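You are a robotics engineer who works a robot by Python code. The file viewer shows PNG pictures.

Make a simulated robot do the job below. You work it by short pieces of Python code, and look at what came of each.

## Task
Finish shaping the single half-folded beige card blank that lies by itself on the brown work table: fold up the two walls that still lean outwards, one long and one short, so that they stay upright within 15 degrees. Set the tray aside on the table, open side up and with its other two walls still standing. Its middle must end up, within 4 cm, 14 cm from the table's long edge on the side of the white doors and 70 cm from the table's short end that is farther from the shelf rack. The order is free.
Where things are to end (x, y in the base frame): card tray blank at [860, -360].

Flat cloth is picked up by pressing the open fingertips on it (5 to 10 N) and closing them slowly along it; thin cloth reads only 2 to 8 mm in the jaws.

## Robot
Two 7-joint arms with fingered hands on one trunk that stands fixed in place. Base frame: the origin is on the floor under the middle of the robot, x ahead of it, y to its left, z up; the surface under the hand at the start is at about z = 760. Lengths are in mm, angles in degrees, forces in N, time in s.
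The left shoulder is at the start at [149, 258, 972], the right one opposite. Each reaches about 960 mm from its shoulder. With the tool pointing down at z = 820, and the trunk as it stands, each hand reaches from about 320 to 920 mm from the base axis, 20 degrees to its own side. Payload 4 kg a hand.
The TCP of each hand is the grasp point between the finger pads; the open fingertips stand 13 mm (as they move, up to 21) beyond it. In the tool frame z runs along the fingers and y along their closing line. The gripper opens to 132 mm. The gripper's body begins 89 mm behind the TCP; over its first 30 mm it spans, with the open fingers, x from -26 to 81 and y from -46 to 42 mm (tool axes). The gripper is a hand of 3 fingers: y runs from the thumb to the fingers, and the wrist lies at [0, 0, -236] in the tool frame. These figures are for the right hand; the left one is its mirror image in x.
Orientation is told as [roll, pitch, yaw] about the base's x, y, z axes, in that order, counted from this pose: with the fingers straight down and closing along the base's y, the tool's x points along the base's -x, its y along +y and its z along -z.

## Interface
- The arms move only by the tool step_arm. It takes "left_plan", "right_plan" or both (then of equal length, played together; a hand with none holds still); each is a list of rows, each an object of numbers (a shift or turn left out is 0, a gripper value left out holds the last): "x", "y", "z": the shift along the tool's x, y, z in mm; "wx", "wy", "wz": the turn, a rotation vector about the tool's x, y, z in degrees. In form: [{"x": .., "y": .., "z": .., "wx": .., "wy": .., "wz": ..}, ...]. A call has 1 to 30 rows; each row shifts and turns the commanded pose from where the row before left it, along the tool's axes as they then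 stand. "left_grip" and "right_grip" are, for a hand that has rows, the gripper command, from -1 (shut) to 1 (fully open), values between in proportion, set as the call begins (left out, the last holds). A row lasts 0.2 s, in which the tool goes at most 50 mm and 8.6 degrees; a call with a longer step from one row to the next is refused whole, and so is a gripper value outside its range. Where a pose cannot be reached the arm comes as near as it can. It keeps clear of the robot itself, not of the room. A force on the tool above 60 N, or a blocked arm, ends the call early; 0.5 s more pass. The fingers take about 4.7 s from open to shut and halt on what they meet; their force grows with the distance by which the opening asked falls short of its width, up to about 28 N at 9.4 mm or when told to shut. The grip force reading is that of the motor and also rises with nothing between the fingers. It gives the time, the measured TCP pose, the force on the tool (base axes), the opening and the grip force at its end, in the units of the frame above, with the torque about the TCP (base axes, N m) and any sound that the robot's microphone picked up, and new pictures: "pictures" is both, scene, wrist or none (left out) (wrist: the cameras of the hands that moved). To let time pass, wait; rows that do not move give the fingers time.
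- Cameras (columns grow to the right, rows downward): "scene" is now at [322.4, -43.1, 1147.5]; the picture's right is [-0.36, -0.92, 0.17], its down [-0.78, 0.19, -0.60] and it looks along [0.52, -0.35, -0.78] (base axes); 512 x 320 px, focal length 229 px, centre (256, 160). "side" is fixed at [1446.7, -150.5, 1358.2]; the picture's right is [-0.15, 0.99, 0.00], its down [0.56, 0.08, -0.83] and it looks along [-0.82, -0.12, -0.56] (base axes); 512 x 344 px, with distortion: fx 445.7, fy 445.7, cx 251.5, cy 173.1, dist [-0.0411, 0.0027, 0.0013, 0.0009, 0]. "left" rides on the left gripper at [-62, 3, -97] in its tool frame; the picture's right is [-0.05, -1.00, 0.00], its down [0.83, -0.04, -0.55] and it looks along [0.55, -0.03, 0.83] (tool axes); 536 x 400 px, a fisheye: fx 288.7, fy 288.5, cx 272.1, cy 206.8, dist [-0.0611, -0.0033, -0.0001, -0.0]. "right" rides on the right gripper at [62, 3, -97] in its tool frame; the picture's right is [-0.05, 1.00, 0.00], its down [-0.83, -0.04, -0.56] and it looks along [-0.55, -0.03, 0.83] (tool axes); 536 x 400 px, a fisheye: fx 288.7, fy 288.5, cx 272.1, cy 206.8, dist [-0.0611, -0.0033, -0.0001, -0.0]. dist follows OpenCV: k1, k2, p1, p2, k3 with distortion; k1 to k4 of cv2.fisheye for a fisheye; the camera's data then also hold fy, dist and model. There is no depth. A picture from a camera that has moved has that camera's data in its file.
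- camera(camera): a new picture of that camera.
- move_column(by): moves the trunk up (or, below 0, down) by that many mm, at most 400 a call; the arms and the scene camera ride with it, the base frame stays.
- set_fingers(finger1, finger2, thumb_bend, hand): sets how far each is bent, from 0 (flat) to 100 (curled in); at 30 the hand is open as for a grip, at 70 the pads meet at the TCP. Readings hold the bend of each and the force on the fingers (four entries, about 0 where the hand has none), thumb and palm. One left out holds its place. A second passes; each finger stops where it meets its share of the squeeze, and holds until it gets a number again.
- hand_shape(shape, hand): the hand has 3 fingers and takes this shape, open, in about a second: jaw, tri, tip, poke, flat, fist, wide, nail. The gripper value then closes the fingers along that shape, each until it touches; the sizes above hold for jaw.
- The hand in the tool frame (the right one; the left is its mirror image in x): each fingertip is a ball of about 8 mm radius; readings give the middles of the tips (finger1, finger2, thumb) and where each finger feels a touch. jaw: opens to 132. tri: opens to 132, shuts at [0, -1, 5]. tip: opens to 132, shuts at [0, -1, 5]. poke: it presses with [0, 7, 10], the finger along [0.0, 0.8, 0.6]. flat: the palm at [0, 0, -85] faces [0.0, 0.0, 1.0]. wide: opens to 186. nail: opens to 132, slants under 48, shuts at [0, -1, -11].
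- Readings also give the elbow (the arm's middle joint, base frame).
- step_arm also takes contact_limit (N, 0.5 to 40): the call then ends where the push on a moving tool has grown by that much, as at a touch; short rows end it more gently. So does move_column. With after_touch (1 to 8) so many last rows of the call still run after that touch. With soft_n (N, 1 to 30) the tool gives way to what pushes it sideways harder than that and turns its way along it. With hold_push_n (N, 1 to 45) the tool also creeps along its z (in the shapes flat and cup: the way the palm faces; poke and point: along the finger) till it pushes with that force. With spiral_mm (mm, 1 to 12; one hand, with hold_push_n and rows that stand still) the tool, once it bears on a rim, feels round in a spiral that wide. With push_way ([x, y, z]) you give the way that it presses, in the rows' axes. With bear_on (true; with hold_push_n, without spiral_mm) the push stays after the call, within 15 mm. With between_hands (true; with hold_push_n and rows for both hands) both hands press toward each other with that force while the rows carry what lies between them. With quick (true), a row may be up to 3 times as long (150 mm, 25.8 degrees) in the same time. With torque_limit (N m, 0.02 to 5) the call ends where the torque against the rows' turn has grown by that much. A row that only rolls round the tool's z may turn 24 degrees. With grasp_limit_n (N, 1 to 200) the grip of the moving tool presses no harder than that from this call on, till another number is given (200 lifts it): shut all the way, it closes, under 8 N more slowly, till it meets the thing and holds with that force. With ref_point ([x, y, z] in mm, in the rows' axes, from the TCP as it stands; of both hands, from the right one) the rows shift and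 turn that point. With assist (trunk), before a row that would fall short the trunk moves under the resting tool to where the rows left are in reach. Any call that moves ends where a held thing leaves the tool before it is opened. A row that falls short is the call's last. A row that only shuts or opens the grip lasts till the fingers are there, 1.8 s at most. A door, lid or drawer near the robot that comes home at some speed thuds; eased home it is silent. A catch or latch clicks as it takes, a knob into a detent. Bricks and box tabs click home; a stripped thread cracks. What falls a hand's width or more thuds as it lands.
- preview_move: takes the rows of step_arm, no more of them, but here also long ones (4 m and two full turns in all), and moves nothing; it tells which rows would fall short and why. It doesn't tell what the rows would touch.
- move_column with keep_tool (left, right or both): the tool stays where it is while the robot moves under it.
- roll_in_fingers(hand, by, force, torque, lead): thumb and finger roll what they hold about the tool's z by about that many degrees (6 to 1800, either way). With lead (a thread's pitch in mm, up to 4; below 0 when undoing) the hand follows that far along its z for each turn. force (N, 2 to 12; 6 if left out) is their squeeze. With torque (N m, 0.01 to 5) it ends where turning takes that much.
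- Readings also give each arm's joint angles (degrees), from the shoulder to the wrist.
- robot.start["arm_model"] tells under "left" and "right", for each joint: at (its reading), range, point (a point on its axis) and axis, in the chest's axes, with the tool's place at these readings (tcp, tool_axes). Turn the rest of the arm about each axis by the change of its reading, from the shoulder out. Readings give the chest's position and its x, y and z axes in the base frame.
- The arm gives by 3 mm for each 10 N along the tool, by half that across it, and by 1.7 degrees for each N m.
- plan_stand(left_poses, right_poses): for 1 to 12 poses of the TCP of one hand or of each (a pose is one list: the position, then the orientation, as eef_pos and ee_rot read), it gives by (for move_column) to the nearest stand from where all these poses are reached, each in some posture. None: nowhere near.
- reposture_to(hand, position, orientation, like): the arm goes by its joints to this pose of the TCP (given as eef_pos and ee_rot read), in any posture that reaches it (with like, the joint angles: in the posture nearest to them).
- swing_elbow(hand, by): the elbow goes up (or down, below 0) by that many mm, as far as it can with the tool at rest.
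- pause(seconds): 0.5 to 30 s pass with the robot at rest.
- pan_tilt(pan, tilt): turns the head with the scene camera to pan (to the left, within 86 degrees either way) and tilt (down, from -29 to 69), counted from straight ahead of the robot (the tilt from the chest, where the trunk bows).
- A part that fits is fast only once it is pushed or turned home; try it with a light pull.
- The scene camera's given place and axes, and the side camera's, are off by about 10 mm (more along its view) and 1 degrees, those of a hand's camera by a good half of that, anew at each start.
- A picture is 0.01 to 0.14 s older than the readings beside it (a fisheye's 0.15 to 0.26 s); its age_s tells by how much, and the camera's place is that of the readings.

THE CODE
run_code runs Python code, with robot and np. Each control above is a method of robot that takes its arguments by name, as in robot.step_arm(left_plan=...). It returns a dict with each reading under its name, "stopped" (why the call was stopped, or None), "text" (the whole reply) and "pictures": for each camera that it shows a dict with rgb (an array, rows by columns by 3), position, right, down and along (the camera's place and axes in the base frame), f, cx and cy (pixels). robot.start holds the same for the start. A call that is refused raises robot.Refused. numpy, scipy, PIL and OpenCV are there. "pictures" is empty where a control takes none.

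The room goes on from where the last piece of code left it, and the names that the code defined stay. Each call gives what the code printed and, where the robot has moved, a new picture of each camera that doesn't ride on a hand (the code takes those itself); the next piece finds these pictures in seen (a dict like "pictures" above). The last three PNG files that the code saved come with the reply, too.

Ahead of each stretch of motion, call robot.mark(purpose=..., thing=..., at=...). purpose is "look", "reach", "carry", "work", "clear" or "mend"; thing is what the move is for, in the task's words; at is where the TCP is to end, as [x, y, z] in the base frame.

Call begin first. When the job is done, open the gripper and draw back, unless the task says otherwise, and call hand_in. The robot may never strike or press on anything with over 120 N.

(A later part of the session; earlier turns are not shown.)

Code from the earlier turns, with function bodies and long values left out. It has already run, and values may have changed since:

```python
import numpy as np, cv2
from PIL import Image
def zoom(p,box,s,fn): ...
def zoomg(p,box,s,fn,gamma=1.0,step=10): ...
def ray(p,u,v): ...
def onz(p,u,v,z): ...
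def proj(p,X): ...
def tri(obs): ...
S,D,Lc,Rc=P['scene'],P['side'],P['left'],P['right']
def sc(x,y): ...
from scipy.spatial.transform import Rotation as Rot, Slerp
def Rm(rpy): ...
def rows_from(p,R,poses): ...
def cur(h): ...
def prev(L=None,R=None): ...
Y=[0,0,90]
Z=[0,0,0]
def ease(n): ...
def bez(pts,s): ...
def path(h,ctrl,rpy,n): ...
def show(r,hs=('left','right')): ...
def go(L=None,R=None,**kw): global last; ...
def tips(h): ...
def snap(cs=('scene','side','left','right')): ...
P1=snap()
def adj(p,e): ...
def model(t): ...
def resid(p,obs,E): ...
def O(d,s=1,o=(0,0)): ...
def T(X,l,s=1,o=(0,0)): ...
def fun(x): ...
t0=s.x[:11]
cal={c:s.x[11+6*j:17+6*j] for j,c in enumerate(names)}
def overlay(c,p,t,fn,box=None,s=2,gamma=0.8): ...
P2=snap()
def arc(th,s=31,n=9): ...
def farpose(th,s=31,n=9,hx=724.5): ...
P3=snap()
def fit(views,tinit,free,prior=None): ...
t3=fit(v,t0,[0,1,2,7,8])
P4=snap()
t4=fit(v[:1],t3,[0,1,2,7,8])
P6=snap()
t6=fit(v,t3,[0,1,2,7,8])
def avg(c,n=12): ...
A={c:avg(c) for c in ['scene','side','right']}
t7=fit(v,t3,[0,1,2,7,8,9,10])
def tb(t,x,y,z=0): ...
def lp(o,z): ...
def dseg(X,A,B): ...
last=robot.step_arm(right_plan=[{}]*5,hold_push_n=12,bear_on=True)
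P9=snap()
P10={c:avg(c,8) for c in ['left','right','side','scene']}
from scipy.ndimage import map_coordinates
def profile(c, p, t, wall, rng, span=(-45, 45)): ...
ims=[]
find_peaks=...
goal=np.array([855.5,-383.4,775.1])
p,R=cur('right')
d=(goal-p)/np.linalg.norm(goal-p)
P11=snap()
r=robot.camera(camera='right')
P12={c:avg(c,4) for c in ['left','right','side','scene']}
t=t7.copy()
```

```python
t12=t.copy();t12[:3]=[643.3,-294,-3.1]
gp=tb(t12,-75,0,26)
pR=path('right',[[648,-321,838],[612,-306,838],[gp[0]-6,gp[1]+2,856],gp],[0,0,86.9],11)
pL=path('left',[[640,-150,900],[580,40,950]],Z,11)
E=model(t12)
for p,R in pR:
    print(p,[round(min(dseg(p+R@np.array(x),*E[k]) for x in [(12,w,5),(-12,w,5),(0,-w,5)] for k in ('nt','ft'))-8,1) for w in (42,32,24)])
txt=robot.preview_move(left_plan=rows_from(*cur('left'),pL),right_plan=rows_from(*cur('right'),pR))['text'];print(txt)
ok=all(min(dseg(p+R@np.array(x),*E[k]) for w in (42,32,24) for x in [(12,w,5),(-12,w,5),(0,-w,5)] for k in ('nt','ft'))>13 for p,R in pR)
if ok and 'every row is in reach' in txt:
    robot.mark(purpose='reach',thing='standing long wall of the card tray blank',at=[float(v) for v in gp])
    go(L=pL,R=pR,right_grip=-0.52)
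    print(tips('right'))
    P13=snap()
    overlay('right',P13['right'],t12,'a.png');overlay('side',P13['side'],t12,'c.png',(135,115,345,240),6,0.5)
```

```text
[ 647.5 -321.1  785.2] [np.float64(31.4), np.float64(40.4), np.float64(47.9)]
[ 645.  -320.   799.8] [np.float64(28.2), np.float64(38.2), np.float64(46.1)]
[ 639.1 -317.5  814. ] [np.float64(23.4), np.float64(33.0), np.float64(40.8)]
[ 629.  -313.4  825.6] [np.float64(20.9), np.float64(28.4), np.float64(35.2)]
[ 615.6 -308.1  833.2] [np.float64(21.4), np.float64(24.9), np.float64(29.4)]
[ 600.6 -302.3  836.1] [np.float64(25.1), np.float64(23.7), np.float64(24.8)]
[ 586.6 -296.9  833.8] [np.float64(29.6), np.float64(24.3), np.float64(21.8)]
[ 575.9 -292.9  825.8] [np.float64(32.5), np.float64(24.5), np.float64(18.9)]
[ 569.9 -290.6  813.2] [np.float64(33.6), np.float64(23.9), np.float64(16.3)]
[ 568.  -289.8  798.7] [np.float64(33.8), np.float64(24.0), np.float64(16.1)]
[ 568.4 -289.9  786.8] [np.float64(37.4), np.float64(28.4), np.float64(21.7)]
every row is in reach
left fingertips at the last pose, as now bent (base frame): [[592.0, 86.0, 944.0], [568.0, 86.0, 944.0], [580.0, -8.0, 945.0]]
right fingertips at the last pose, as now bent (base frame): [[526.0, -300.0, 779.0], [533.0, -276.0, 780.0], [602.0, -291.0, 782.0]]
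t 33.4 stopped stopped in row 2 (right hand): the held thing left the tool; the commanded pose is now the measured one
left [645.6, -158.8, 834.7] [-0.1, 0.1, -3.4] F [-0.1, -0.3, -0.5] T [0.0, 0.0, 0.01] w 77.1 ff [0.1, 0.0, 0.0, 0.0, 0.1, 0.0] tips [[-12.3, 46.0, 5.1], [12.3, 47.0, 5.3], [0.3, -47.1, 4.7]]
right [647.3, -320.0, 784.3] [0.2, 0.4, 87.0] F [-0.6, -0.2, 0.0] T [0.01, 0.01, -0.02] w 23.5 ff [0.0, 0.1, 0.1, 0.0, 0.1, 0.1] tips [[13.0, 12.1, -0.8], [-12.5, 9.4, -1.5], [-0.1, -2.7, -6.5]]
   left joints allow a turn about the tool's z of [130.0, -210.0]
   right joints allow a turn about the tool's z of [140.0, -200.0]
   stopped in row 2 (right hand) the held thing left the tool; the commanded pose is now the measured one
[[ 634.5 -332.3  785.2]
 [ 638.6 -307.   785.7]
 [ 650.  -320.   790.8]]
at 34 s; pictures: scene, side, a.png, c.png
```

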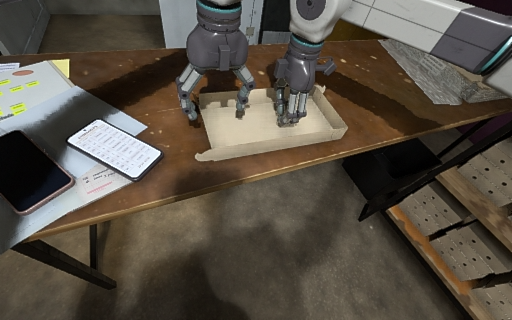

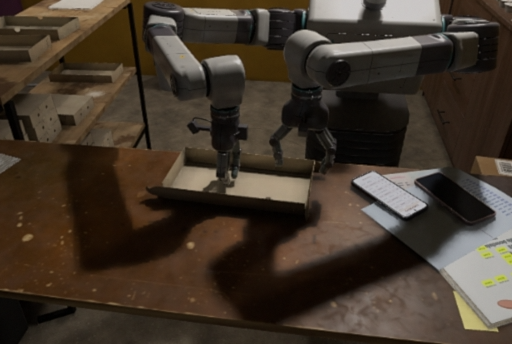

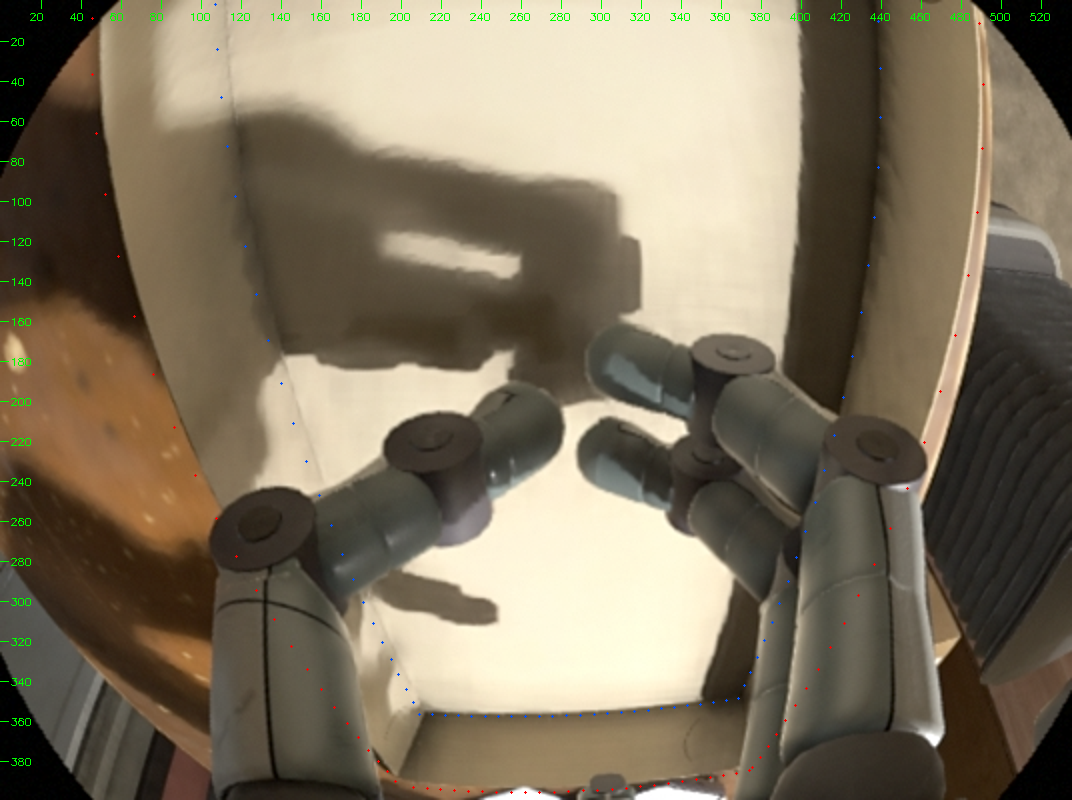

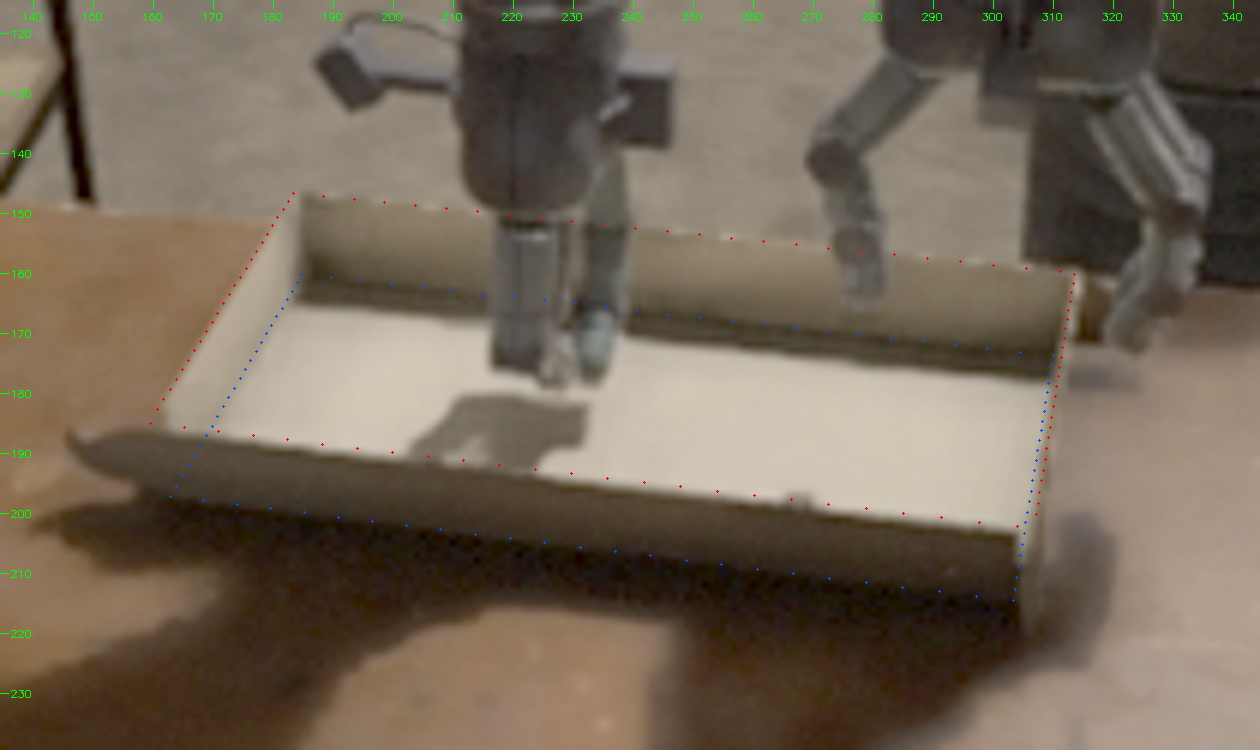

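```python
above=gp+[0,0,31]
pR=path('right',[[646,-320,832],[590,-298,838],above],[0,0,86.9],8)
pL=path('left',[[640,-150,900],[580,40,950]],Z,8)
robot.mark(purpose='reach',thing='standing long wall of the card tray blank',at=[float(v) for v in gp])
go(L=pL,R=pR,right_grip=-0.48)
tp=np.array(last['right_fingertips']);print(tips('right'))
if last['stopped'] is None and tp[:2,1].min()>17 and tp[2,1]<-17:
    go(R=path('right',[gp],[0,0,86.9],4));print(tips('right'))
P13=snap()
overlay('right',P13['right'],t12,'a.png');overlay('side',P13['side'],t12,'c.png',(135,115,345,240),6,0.5)
```

```text
t 36.3 stopped None
left [578.8, 38.8, 951.4] [0.0, 0.3, -0.2] F [-0.7, 0.1, 0.0] T [-0.01, 0.0, 0.03] w 77.1 ff [0.0, 0.0, 0.0, 0.0, 0.0, 0.0] tips [[-11.8, 47.4, 4.8], [11.4, 47.3, 4.9], [0.3, -47.1, 4.7]]
right [569.0, -289.1, 819.0] [-0.1, -0.2, 86.9] F [0.3, 0.3, 0.7] T [0.0, -0.03, -0.05] w 34.2 ff [0.0, 0.0, 0.1, 0.1, 0.0, 0.0] tips [[12.0, 24.9, 5.5], [-11.7, 25.3, 4.9], [0.2, -26.0, 3.6]]
   left joints allow a turn about the tool's z of [140.0, -210.0]
   right joints allow a turn about the tool's z of [130.0, -210.0]
[[ 543.5 -299.7  813.4]
 [ 544.4 -276.   814.1]
 [ 595.  -290.7  815.4]]
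t 37.5 stopped None
left [578.9, 38.8, 951.2] [0.0, 0.3, -0.2] F [0.2, -0.6, -0.1] T [0.02, 0.01, 0.01] w 77.1 ff [0.0, 0.0, 0.0, 0.1, 0.0, 0.0] tips [[-11.8, 47.4, 4.8], [11.4, 47.3, 4.9], [0.3, -47.1, 4.7]]
right [567.2, -290.4, 786.1] [0.1, 0.1, 87.0] F [0.2, 0.0, 0.4] T [0.01, 0.01, 0.0] w 34.2 ff [0.1, 0.0, 0.1, 0.0, 0.0, 0.0] tips [[12.0, 24.9, 5.5], [-11.7, 25.3, 4.9], [0.2, -26.0, 3.6]]
   right joints allow a turn about the tool's z of [130.0, -210.0]
[[ 541.7 -301.1  780.7]
 [ 542.5 -277.4  781.2]
 [ 593.1 -292.   782.5]]
at 37 s; pictures: scene, side, a.png, c.png
```

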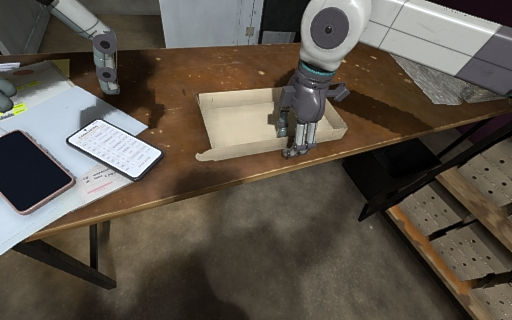

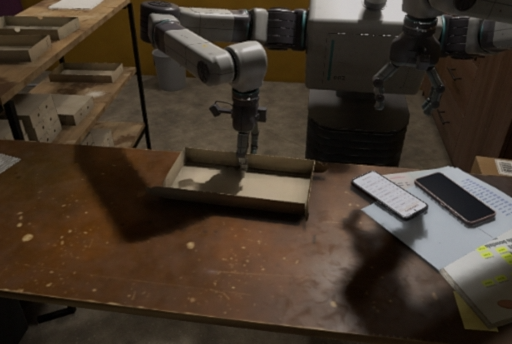

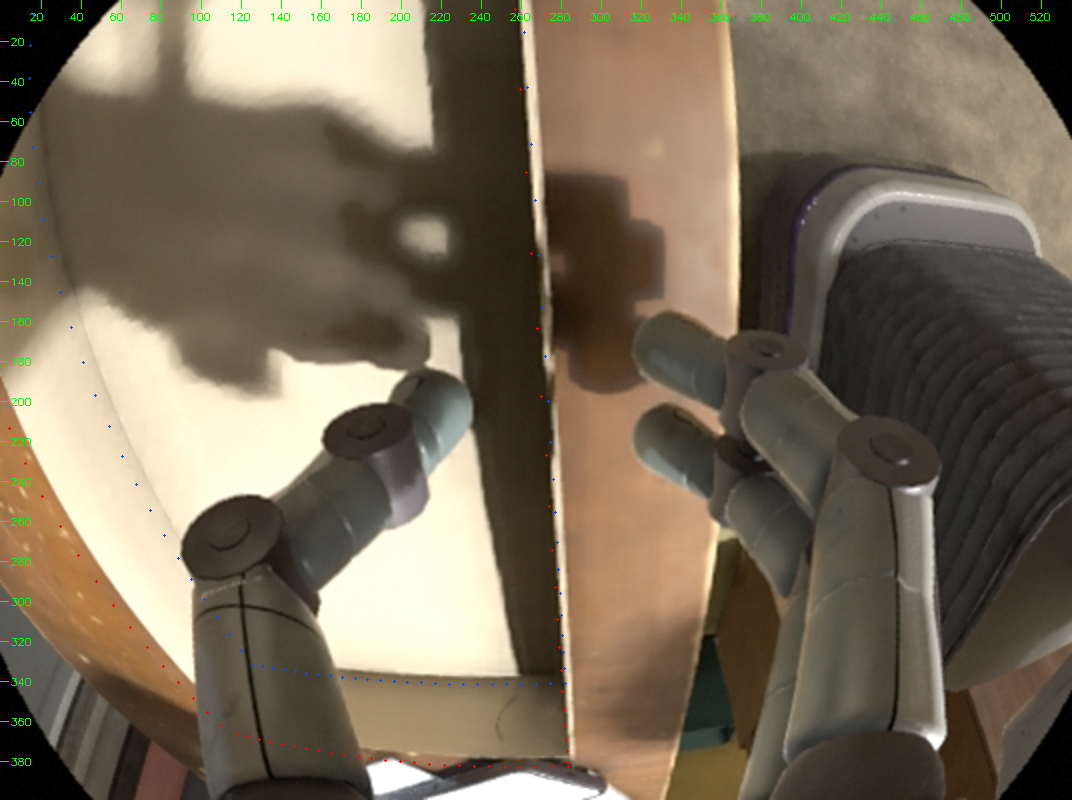

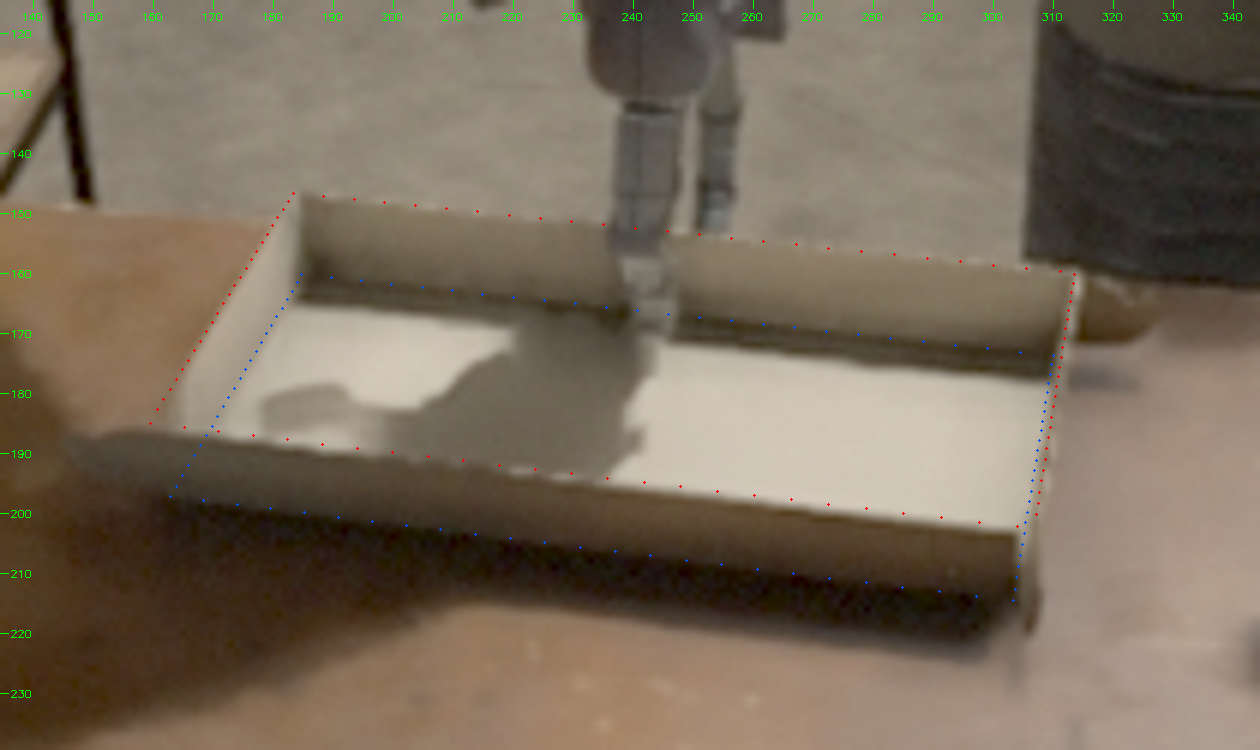

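```python
last=robot.step_arm(right_plan=[{}],right_grip=-1,grasp_limit_n=10);show(last,['right']);print(last['right_grasp_force'])
P14=snap()
overlay('right',P14['right'],t12,'a.png');overlay('side',P14['side'],t12,'c.png',(135,115,345,240),6,0.5)
```

```text
t 39.4 stopped None
right [567.3, -290.9, 785.6] [0.1, 0.1, 86.9] F [0.8, 0.3, 0.0] T [-0.02, 0.03, -0.04] w 0.2 ff [4.4, 3.4, 0.0, 0.0, 7.8, 0.0] tips [[11.4, 7.4, 4.8], [-11.6, 6.6, 4.1], [-0.2, -6.4, 3.4]]
   left_mean force [0.1, 0.13, 0.2]
   right_mean force [-0.01, 0.11, 0.1]
   right_touch [[10.7, 1.0, 4.7], [-12.4, 1.2, 4.2], [-0.4, -0.1, 4.2]]
   right joints allow a turn about the tool's z of [130.0, -210.0]
10.2
at 39 s; pictures: scene, side, a.png, c.png
```

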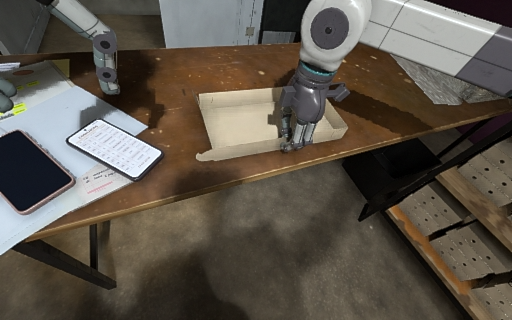

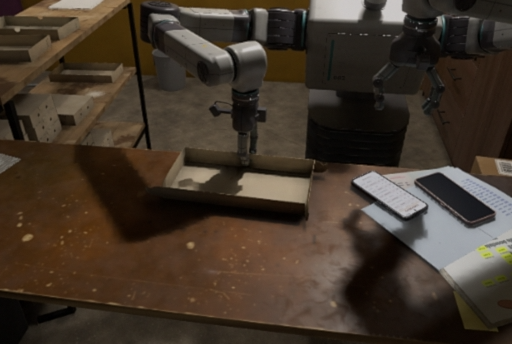

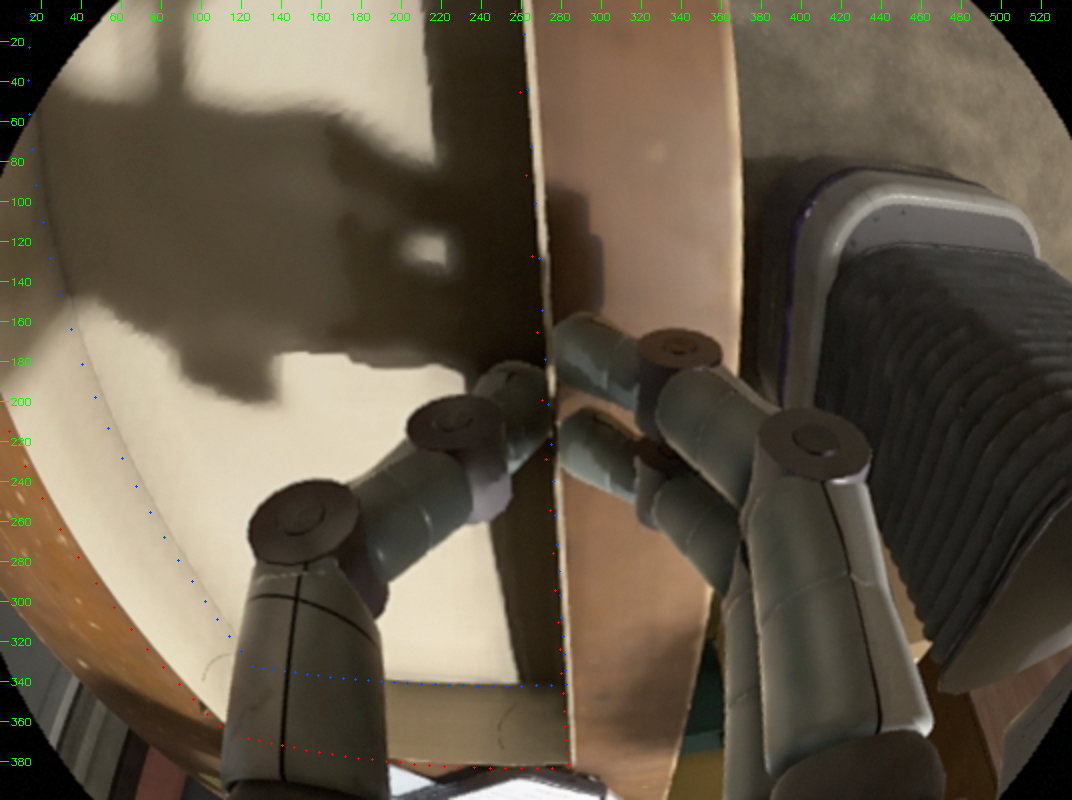

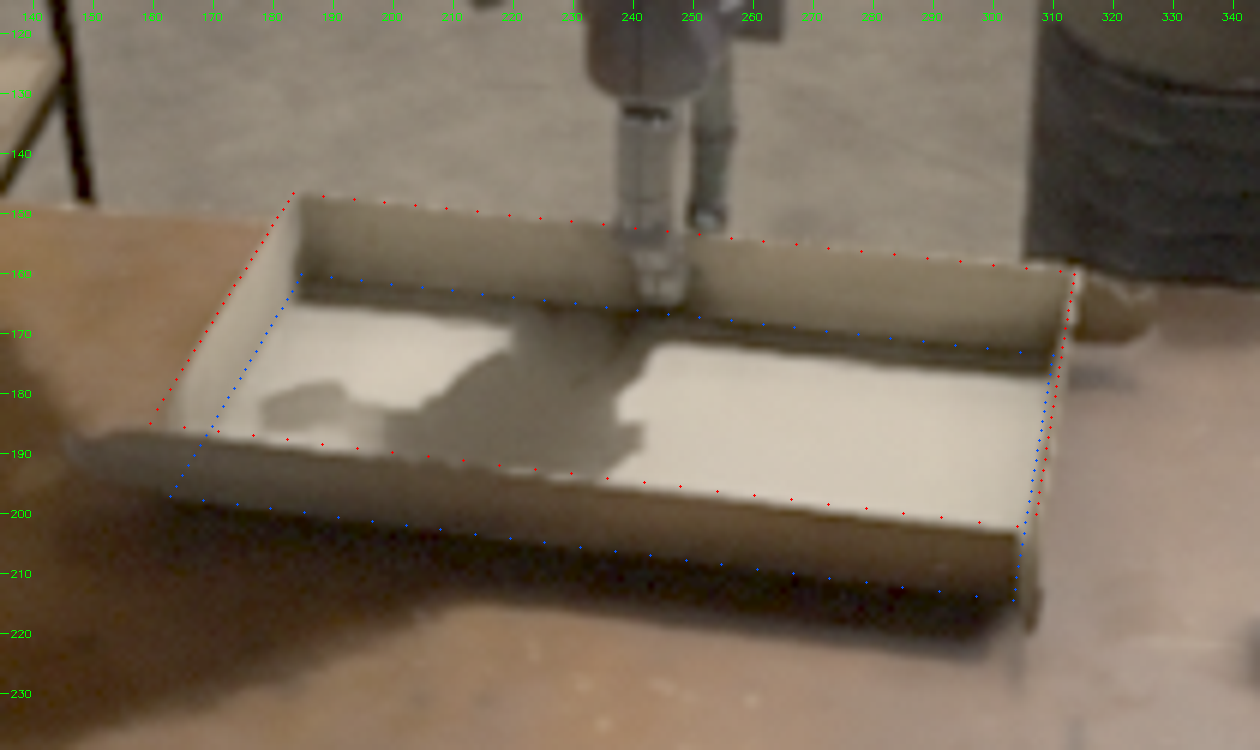

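```python
goal=np.array([784.5,-360.5,786.3])
robot.mark(purpose='carry',thing='card tray blank',at=[float(v) for v in goal])
go(R=path('right',[[570,-292,799],[782,-360,799],goal],Y,16))
P15=snap()
t15=t12.copy();t15[:3]=[860,-360,0]
overlay('right',P15['right'],t15,'a.png');overlay('scene',P15['scene'],t15,'b.png',(160,35,330,125),6);overlay('side',P15['side'],t15,'c.png',(60,170,310,300),5,0.5)
```

```text
t 42.8 stopped None
left [578.8, 38.8, 951.3] [0.0, 0.3, -0.2] F [0.3, -0.4, 0.2] T [-0.01, 0.01, 0.0] w 77.1 ff [0.0, 0.0, 0.1, 0.1, 0.0, 0.0] tips [[-11.8, 47.4, 4.8], [11.4, 47.3, 4.9], [0.3, -47.1, 4.7]]
right [784.1, -360.0, 786.5] [0.0, 0.1, 89.9] F [1.2, -0.6, -0.2] T [0.01, 0.05, 0.02] w 0.2 ff [4.0, 4.1, 0.0, 0.1, 8.1, 0.1] tips [[12.5, 5.9, 5.1], [-12.6, 7.1, 5.0], [-0.2, -6.4, 3.4]]
   right_touch [[10.7, 0.2, 5.2], [-12.4, 1.2, 5.1], [0.0, 0.6, 4.3]]
   right joints allow a turn about the tool's z of [160.0, -180.0]
at 43 s; pictures: scene, side, a.png, b.png, c.png
```

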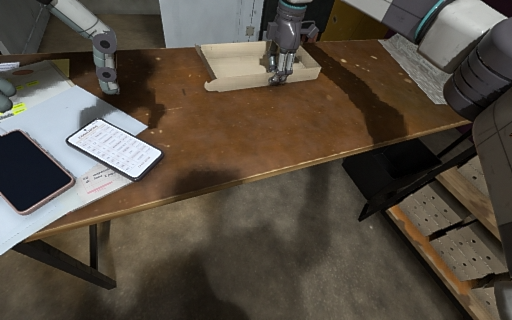

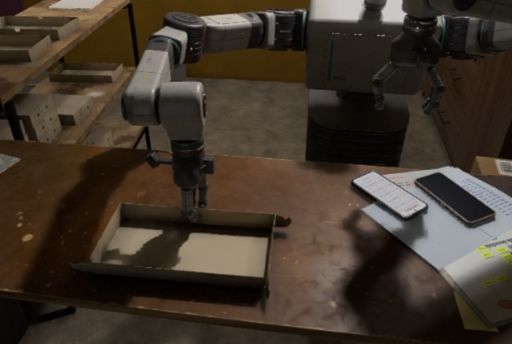

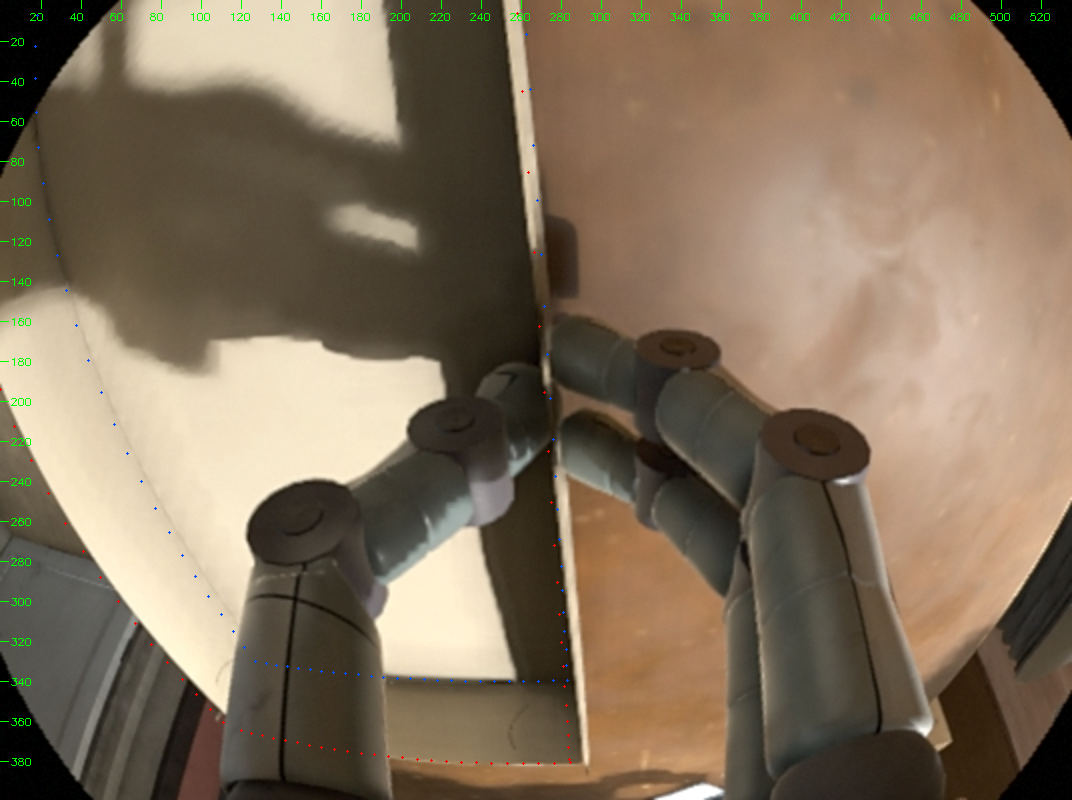

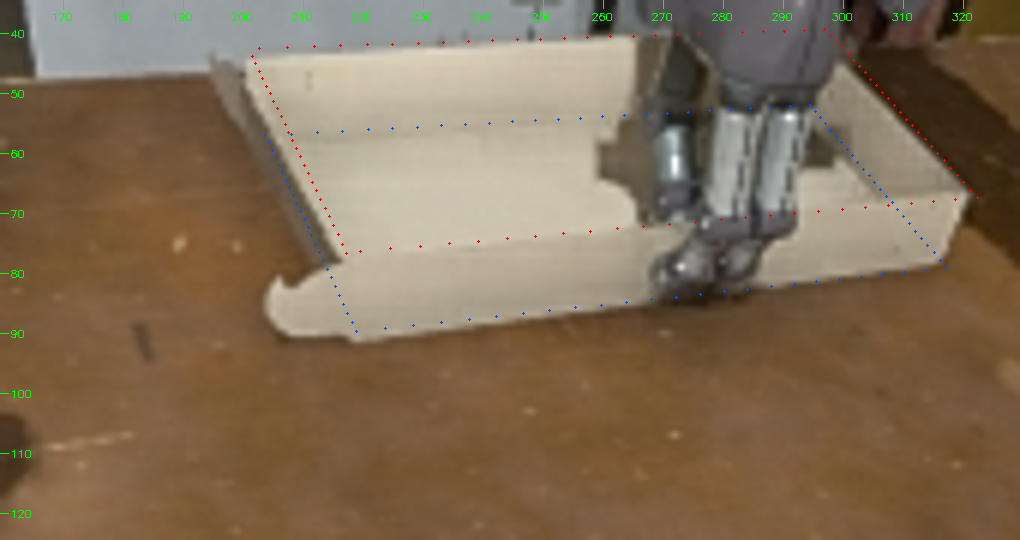

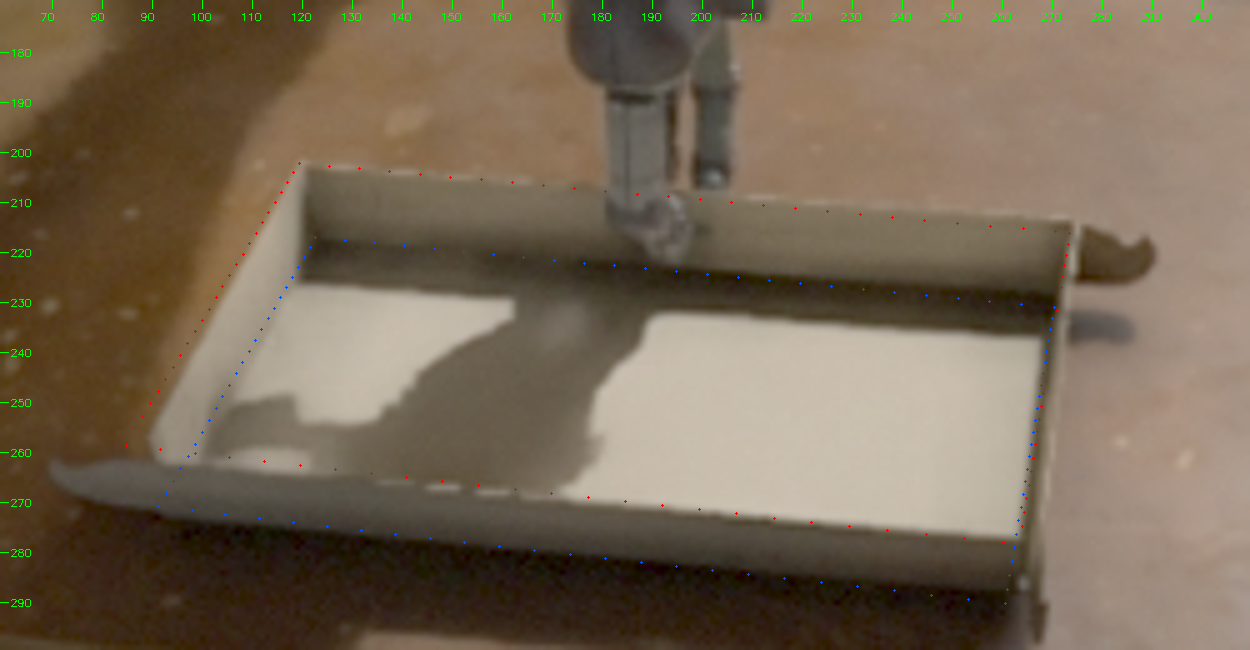

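```python
robot.mark(purpose='clear',thing='card tray blank',at=[745,-400,930])
last=robot.step_arm(right_plan=[{}],right_grip=-0.5);show(last,['right'])
tp=np.array(last['right_fingertips'])
if tp[:2,1].min()>15 and tp[2,1]<-15:
    go(R=path('right',[[784,-360,860],[780,-370,900],[745,-400,930]],Y,8),right_grip=1)
P16={c:avg(c,10) for c in ['left','right','side','scene']}
t16=t15.copy();t16[:3]=[859,-358,1.2]
overlay('right',P16['right'],t16,'a.png',(60,30,330,300),4);overlay('scene',P16['scene'],t16,'b.png',(180,30,330,105),8);overlay('side',P16['side'],t16,'c.png',(60,170,310,330),5,0.5)
```

```text
t 44.3 stopped None
right [784.1, -359.9, 786.6] [-0.1, 0.1, 89.9] F [-0.6, -0.2, -0.4] T [-0.01, -0.01, 0.01] w 33.5 ff [0.0, 0.0, 0.0, 0.0, 0.0, 0.0] tips [[12.0, 24.3, 5.2], [-11.6, 25.0, 5.3], [-0.1, -25.0, 3.7]]
   left_mean force [-0.26, 0.18, 0.01]
   right_mean force [-0.06, -0.02, -0.29]
   right joints allow a turn about the tool's z of [160.0, -180.0]
t 46.3 stopped None
left [578.9, 38.8, 951.1] [0.0, 0.4, -0.2] F [0.4, -0.6, 1.4] T [0.02, 0.04, -0.03] w 77.1 ff [0.0, 0.0, 0.1, 0.1, 0.1, 0.0] tips [[-11.8, 47.4, 4.8], [11.4, 47.3, 4.9], [0.3, -47.1, 4.7]]
right [745.8, -401.1, 928.7] [0.2, -0.2, 89.9] F [0.3, 0.8, -0.2] T [0.02, -0.01, -0.02] w 131.9 ff [0.0, 0.0, 0.0, 0.0, 0.0, 0.1] tips [[11.7, 74.0, 6.1], [-11.7, 73.2, 4.7], [0.9, -74.8, 4.1]]
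   right joints allow a turn about the tool's z of [160.0, -180.0]
at 46 s; pictures: scene, side, a.png, b.png, c.png
```

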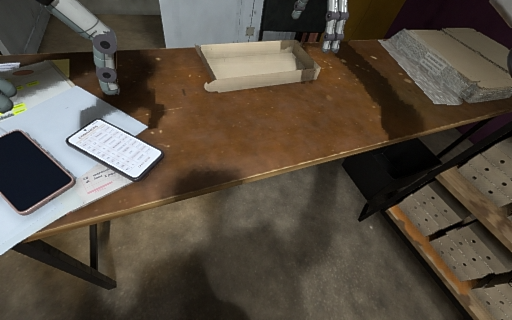

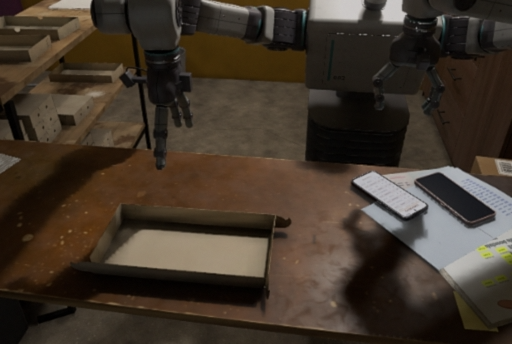

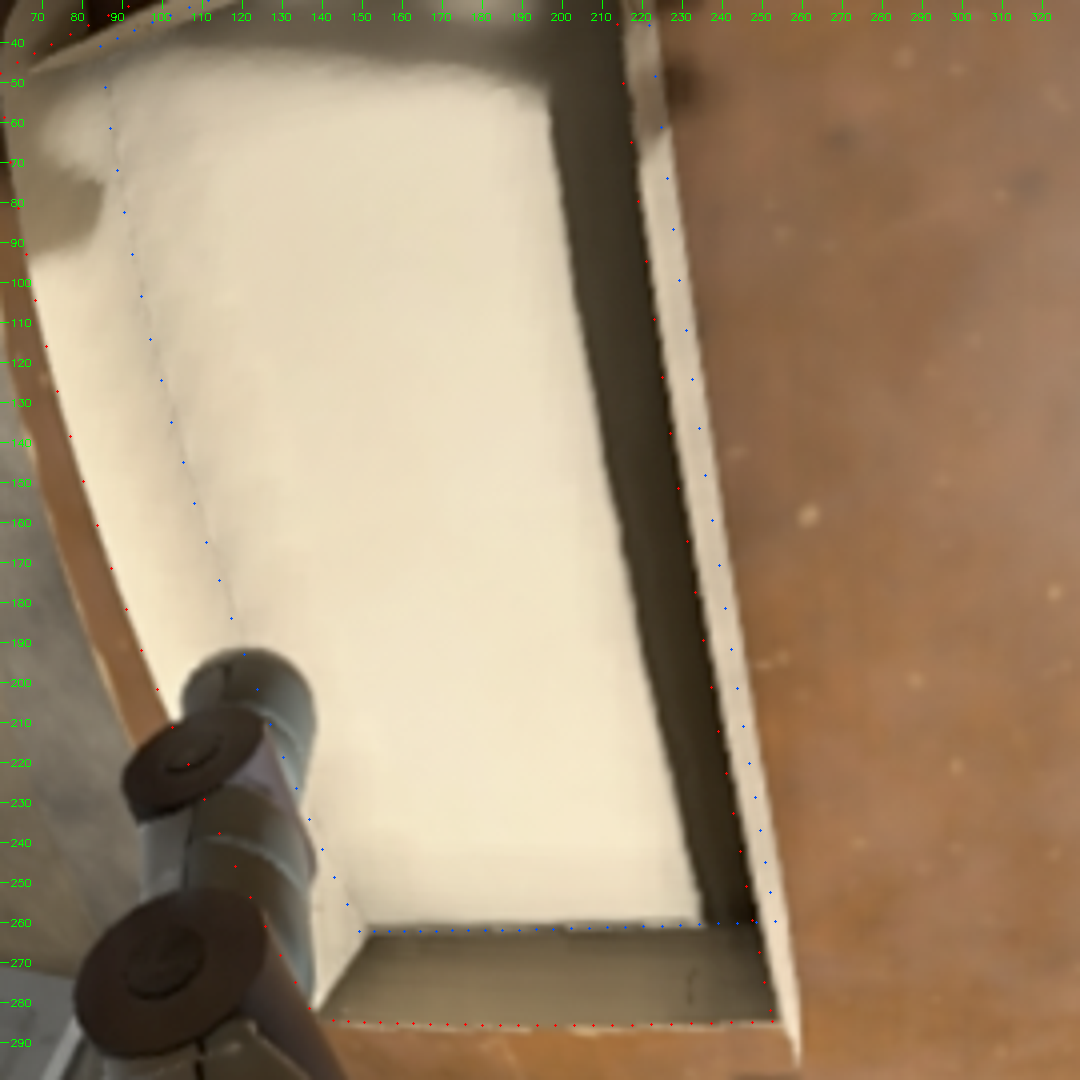

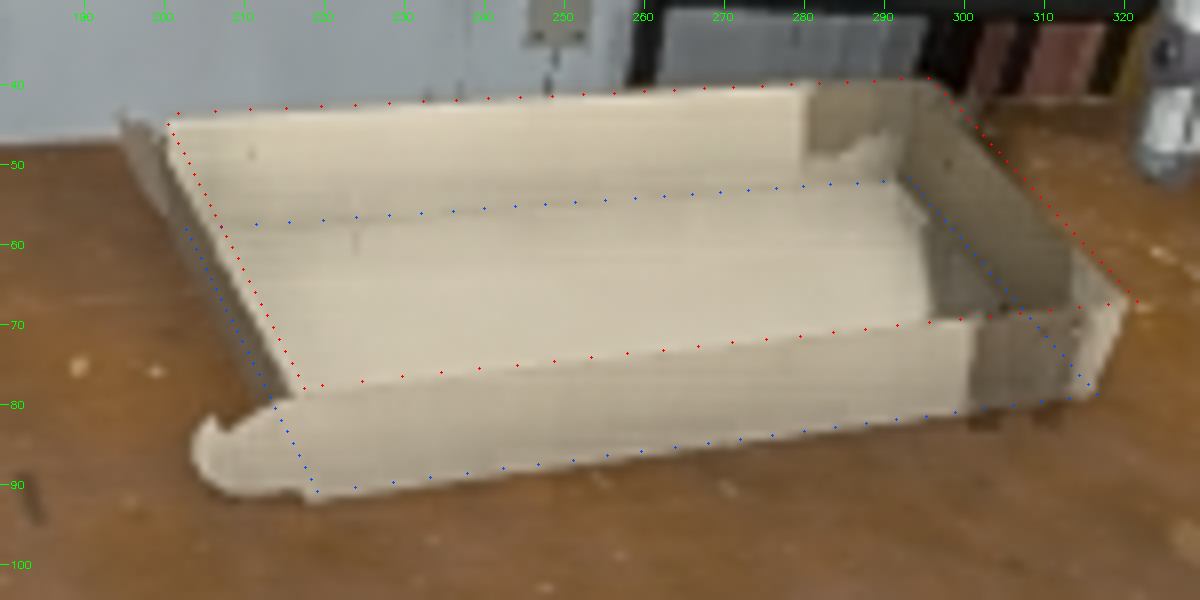

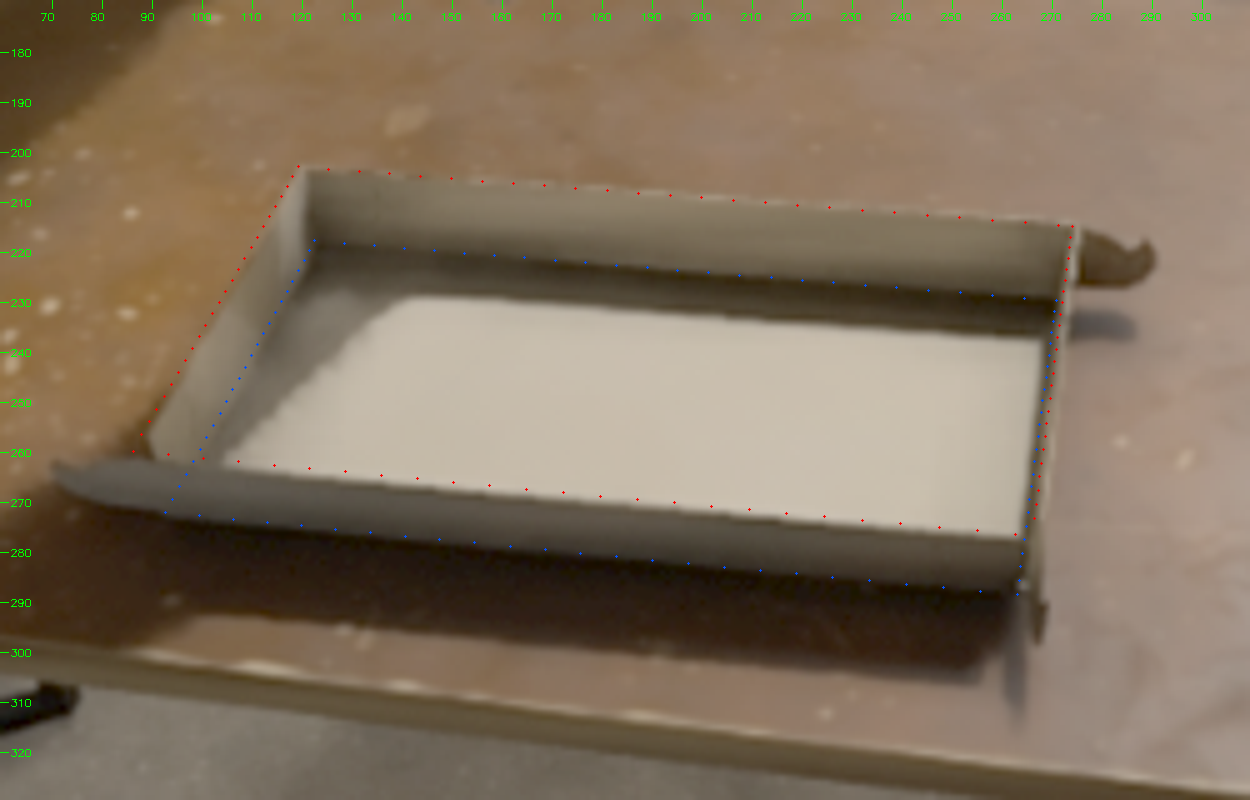

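```python
v=[('right',P16['right'],O(dict(ft=[(28,258),(82,480),(143,650)],ft1=[(314,1013)],fh=[(122,205),(174,420),(235,615)],fh1=[(368,932)],lh=[(500,930),(680,927)],lt=[(400,1024),(600,1027),(750,1023)],nt=[(635,160),(680,480),(750,880)],nh=[(673,160),(715,480),(778,880)]),4,(60,30))),
('side',P16['side'],O(dict(nt0=[(304,168)],nt=[(700,196),(1000,221)],ft=[(240,465),(640,503),(940,531)],ft1=[(1020,538)],fh=[(270,524),(650,561),(940,588)],lt=[(1075,240),(1046,480)],rt1=[(148,440)]),5,(60,170))),
('scene',P16['scene'],O(dict(nt0=[(1129,298)],nh0=[(1093,396)],ft1=[(164,123)],ft=[(500,102),(790,85)],fh=[(400,212),(750,189)],nh=[(330,502),(700,450)],nt=[(320,393),(700,347)],lt=[(293,392)],lh=[(257,405)],rh=[(1000,315)]),8,(180,30)))]
tf=fit(v,t16,[0,1,2,7,8,9,10])
q=adj(P16['side'],cal['side'])
print('far edge',[onz(q,60+x/5,170+y/5,760) for x,y in [(130,651),(650,713),(1150,779)]])
q=adj(Lc,cal['left']);print('left end',[onz(q,u,v_,760) for u,v_ in [(91,120),(88,60)]])
Image.fromarray(np.vstack([np.hstack([S['rgb'],P16['scene']['rgb']]),np.hstack([D['rgb'],P16['side']['rgb']])])).save('a.png')
```

```text
fit [ 857.3 -356.1    1.5   74.8  152.5   38.7  760.8   -1.4   14.4    7.6
    0.3] sd [0.5 0.9 0.2 1.1 1.4 2.  3. ] rms 0.6043490378864391
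far edge [array([ 997.5, -493.3,  760. ]), array([ 996.3, -314.5,  760. ]), array([ 998.5, -152.8,  760. ])]
left end [array([524.5, 335.6, 760. ]), array([618.6, 330.3, 760. ])]
at 46 s; pictures: a.png
```

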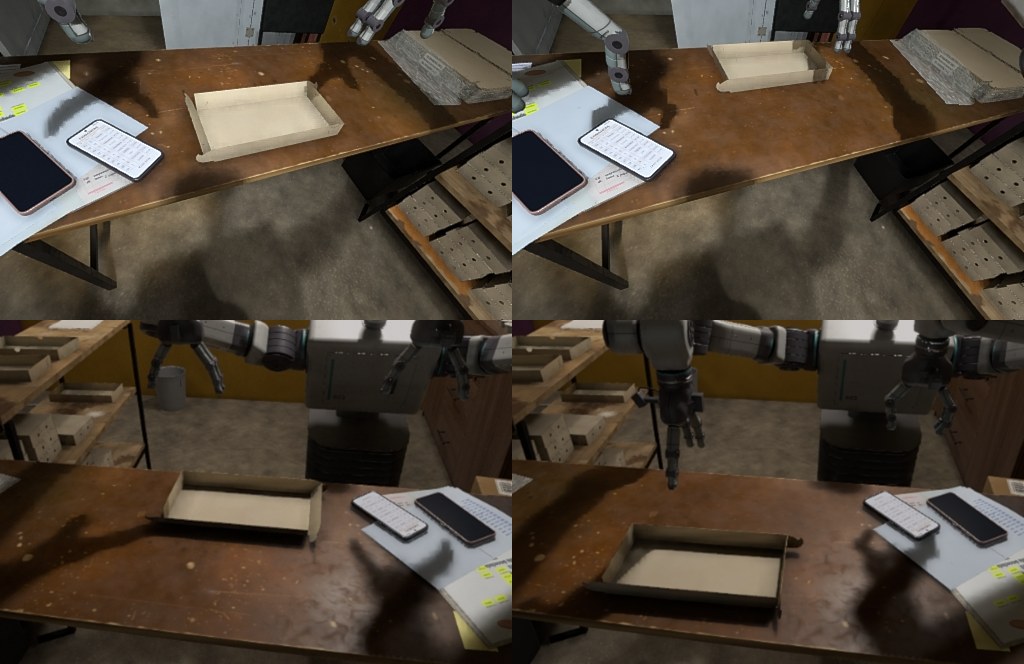

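```python
def tt(t,**k):
    t=t.copy()
    for a,b in k.items(): t[{'f':8,'n':7}[a]]=b
    return t
V=[('P1',P1['right'],t0),('P2',P2['right'],t0),('P3 press',P3['right'],t3),('P4 t12',P4['right'],t4),('P6 press',P6['right'],tt(t6,n=0)),('P7 t23',A['right'],t7),('P10 t32',P10['right'],t7),('P12 t33',P12['right'],t12),('P14 t39',P14['right'],t12),('P15 t43',P15['right'],tf),('P16 t46',P16['right'],tf)]
ims=[];M={}
for nm,p,t in V:
    q=adj(p,cal['right']);ex=Rot.from_euler('z',t[2],degrees=True).apply([1,0,0]);E=model(t)
    ang={k:np.degrees(np.arctan2((E[k][0]-q['position'])@ex,q['position'][2]-E[k][0][2])) for k in('nh','nt','fh','ft')}
    rng=(1.0,1.4) if nm[:3] in('P14','P15') else (0.05,0.42)
    row=[];M[nm]={}
    for w in 'nf':
        c0=round((ang[w+'h']+ang[w+'t'])/2)
        an,im,cp=profile('right',p,t,'f',rng,(c0-12,c0+12));an=an[:480];im=im[:,:480]
        pr=im.mean((0,2));d=np.gradient(pr);pk,_=find_peaks(np.abs(d),height=0.2,prominence=0.15)
        print(nm,w,'camz',round(cp[2],1),'exp',round(ang[w+'h'],2),round(ang[w+'t'],2),[(round(float(an[i]),2),round(float(d[i]),1)) for i in pk if min(abs(an[i]-ang[w+'h']),abs(an[i]-ang[w+'t']))<1.6])
        im=im[::2].astype(np.uint8).copy()
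        cv2.polylines(im,[np.stack([np.arange(len(pr)),99-pr*0.38],1).astype(np.int32)],False,(255,0,0))
        for a_ in range(c0-12,c0+12,2): cv2.putText(im,str(a_),(int((a_-c0+12)*20)-3,10),0,0.33,(0,200,0))
        cv2.putText(im,nm,(3,60),0,0.4,(0,120,255));row.append(im)
    ims.append(np.hstack(row))
Image.fromarray(np.vstack(ims)).save('a.png')
```

```text
P1 n camz 940.6 exp -40.35 -47.31 [(-48.55, -5.7), (-48.0, 0.3), (-47.35, 5.2), (-47.0, -10.5), (-46.05, -0.4), (-41.45, -1.7), (-40.25, -2.5), (-39.6, 0.5)]
P1 f camz 940.6 exp -0.97 7.56 [(-1.15, -0.4), (-0.7, 1.8), (0.15, -7.4), (6.9, 0.3), (7.5, -11.1), (8.2, 0.3)]
P2 n camz 885.1 exp -48.41 -58.61 [(-58.0, 4.9), (-57.65, -1.7), (-57.25, 0.8), (-57.1, 0.8), (-49.3, -2.2), (-47.9, -1.4), (-47.3, 0.6)]
P2 f camz 885.1 exp 4.45 19.22 [(3.4, -0.4), (4.95, 1.2), (19.1, -8.4)]
P3 press n camz 894.5 exp -40.19 -49.8 [(-50.75, -0.5), (-50.15, 14.3), (-49.75, -6.1), (-49.35, 7.6), (-49.05, -12.6), (-48.55, 0.3), (-41.0, -2.0), (-39.7, -1.5), (-39.05, 0.5)]
P3 press f camz 894.5 exp 15.39 21.15 [(14.0, -0.4), (15.45, 1.0), (20.1, 0.4), (20.7, -7.1), (21.65, 0.2)]
P4 t12 n camz 920.3 exp -35.67 -43.12 [(-44.1, 0.3), (-43.15, 5.7), (-42.8, -11.6), (-41.9, -0.3), (-36.5, -1.5), (-35.3, -2.2), (-34.5, 0.4)]
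P4 t12 f camz 920.3 exp 12.47 19.79 [(12.15, -0.6), (12.65, 0.7), (18.95, 0.3), (19.6, -9.9), (20.45, 0.2)]
P6 press n camz 891.5 exp -41.66 -51.65 [(-53.0, -0.2), (-51.85, 0.2), (-51.05, -0.7), (-50.55, 15.5), (-50.2, -10.6), (-42.15, -2.1), (-40.7, -1.5)]
P6 press f camz 891.5 exp 14.36 19.68 [(14.5, 0.9), (15.55, 0.3), (18.95, 0.3), (19.5, -7.0)]
P7 t23 n camz 893.8 exp -44.55 -53.91 [(-55.5, 1.0), (-54.95, 1.7), (-54.4, -0.6), (-53.85, 15.2), (-53.55, -9.3), (-45.7, -2.1), (-44.2, -1.6), (-43.6, 0.5)]
P7 t23 f camz 893.8 exp 8.05 16.15 [(6.45, -0.4), (8.15, 1.0), (9.3, 0.5), (15.1, 0.4), (15.65, -8.8)]
P10 t32 n camz 871.2 exp -31.53 -42.71 [(-43.85, -3.2), (-42.7, 8.1), (-42.3, -16.6), (-41.75, 0.4), (-32.25, -0.8), (-30.95, -1.3)]
P10 t32 f camz 871.2 exp 36.61 51.33 [(35.05, -0.4), (36.4, 0.6), (37.4, 0.6), (50.55, -4.4), (50.85, 0.9)]
P12 t33 n camz 871.1 exp -35.52 -47.73 [(-48.1, -0.3), (-47.4, 9.7), (-46.75, 3.5), (-46.35, -16.6), (-36.0, -1.0), (-34.85, -1.1)]
P12 t33 f camz 871.1 exp 32.77 47.32 [(31.8, -0.4), (32.25, 0.7), (33.35, 0.5), (45.9, 0.2), (46.45, -6.1), (46.95, 0.3)]
P14 t39 n camz 882.5 exp 1.48 2.18 [(0.3, 8.4), (1.3, -11.2), (2.15, 0.3)]
P14 t39 f camz 882.5 exp 51.48 62.43 [(61.55, -5.7)]
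P15 t43 n camz 884.7 exp 1.09 2.23 [(0.4, -0.3), (1.25, 8.8), (2.8, -11.5), (3.65, 0.5)]
P15 t43 f camz 884.7 exp 50.83 61.89 [(61.5, -4.8)]
P16 t46 n camz 1026.9 exp 8.93 10.65 [(8.15, -0.5), (8.75, 11.6), (9.35, -0.4), (9.85, 0.8), (10.5, -16.2), (11.05, 0.9)]
P16 t46 f camz 1026.9 exp 35.75 41.35 [(34.35, -0.4), (35.6, -1.4), (36.0, 0.7), (40.75, 0.5), (41.3, -17.7), (41.85, 0.7)]
at 46 s; pictures: a.png
```

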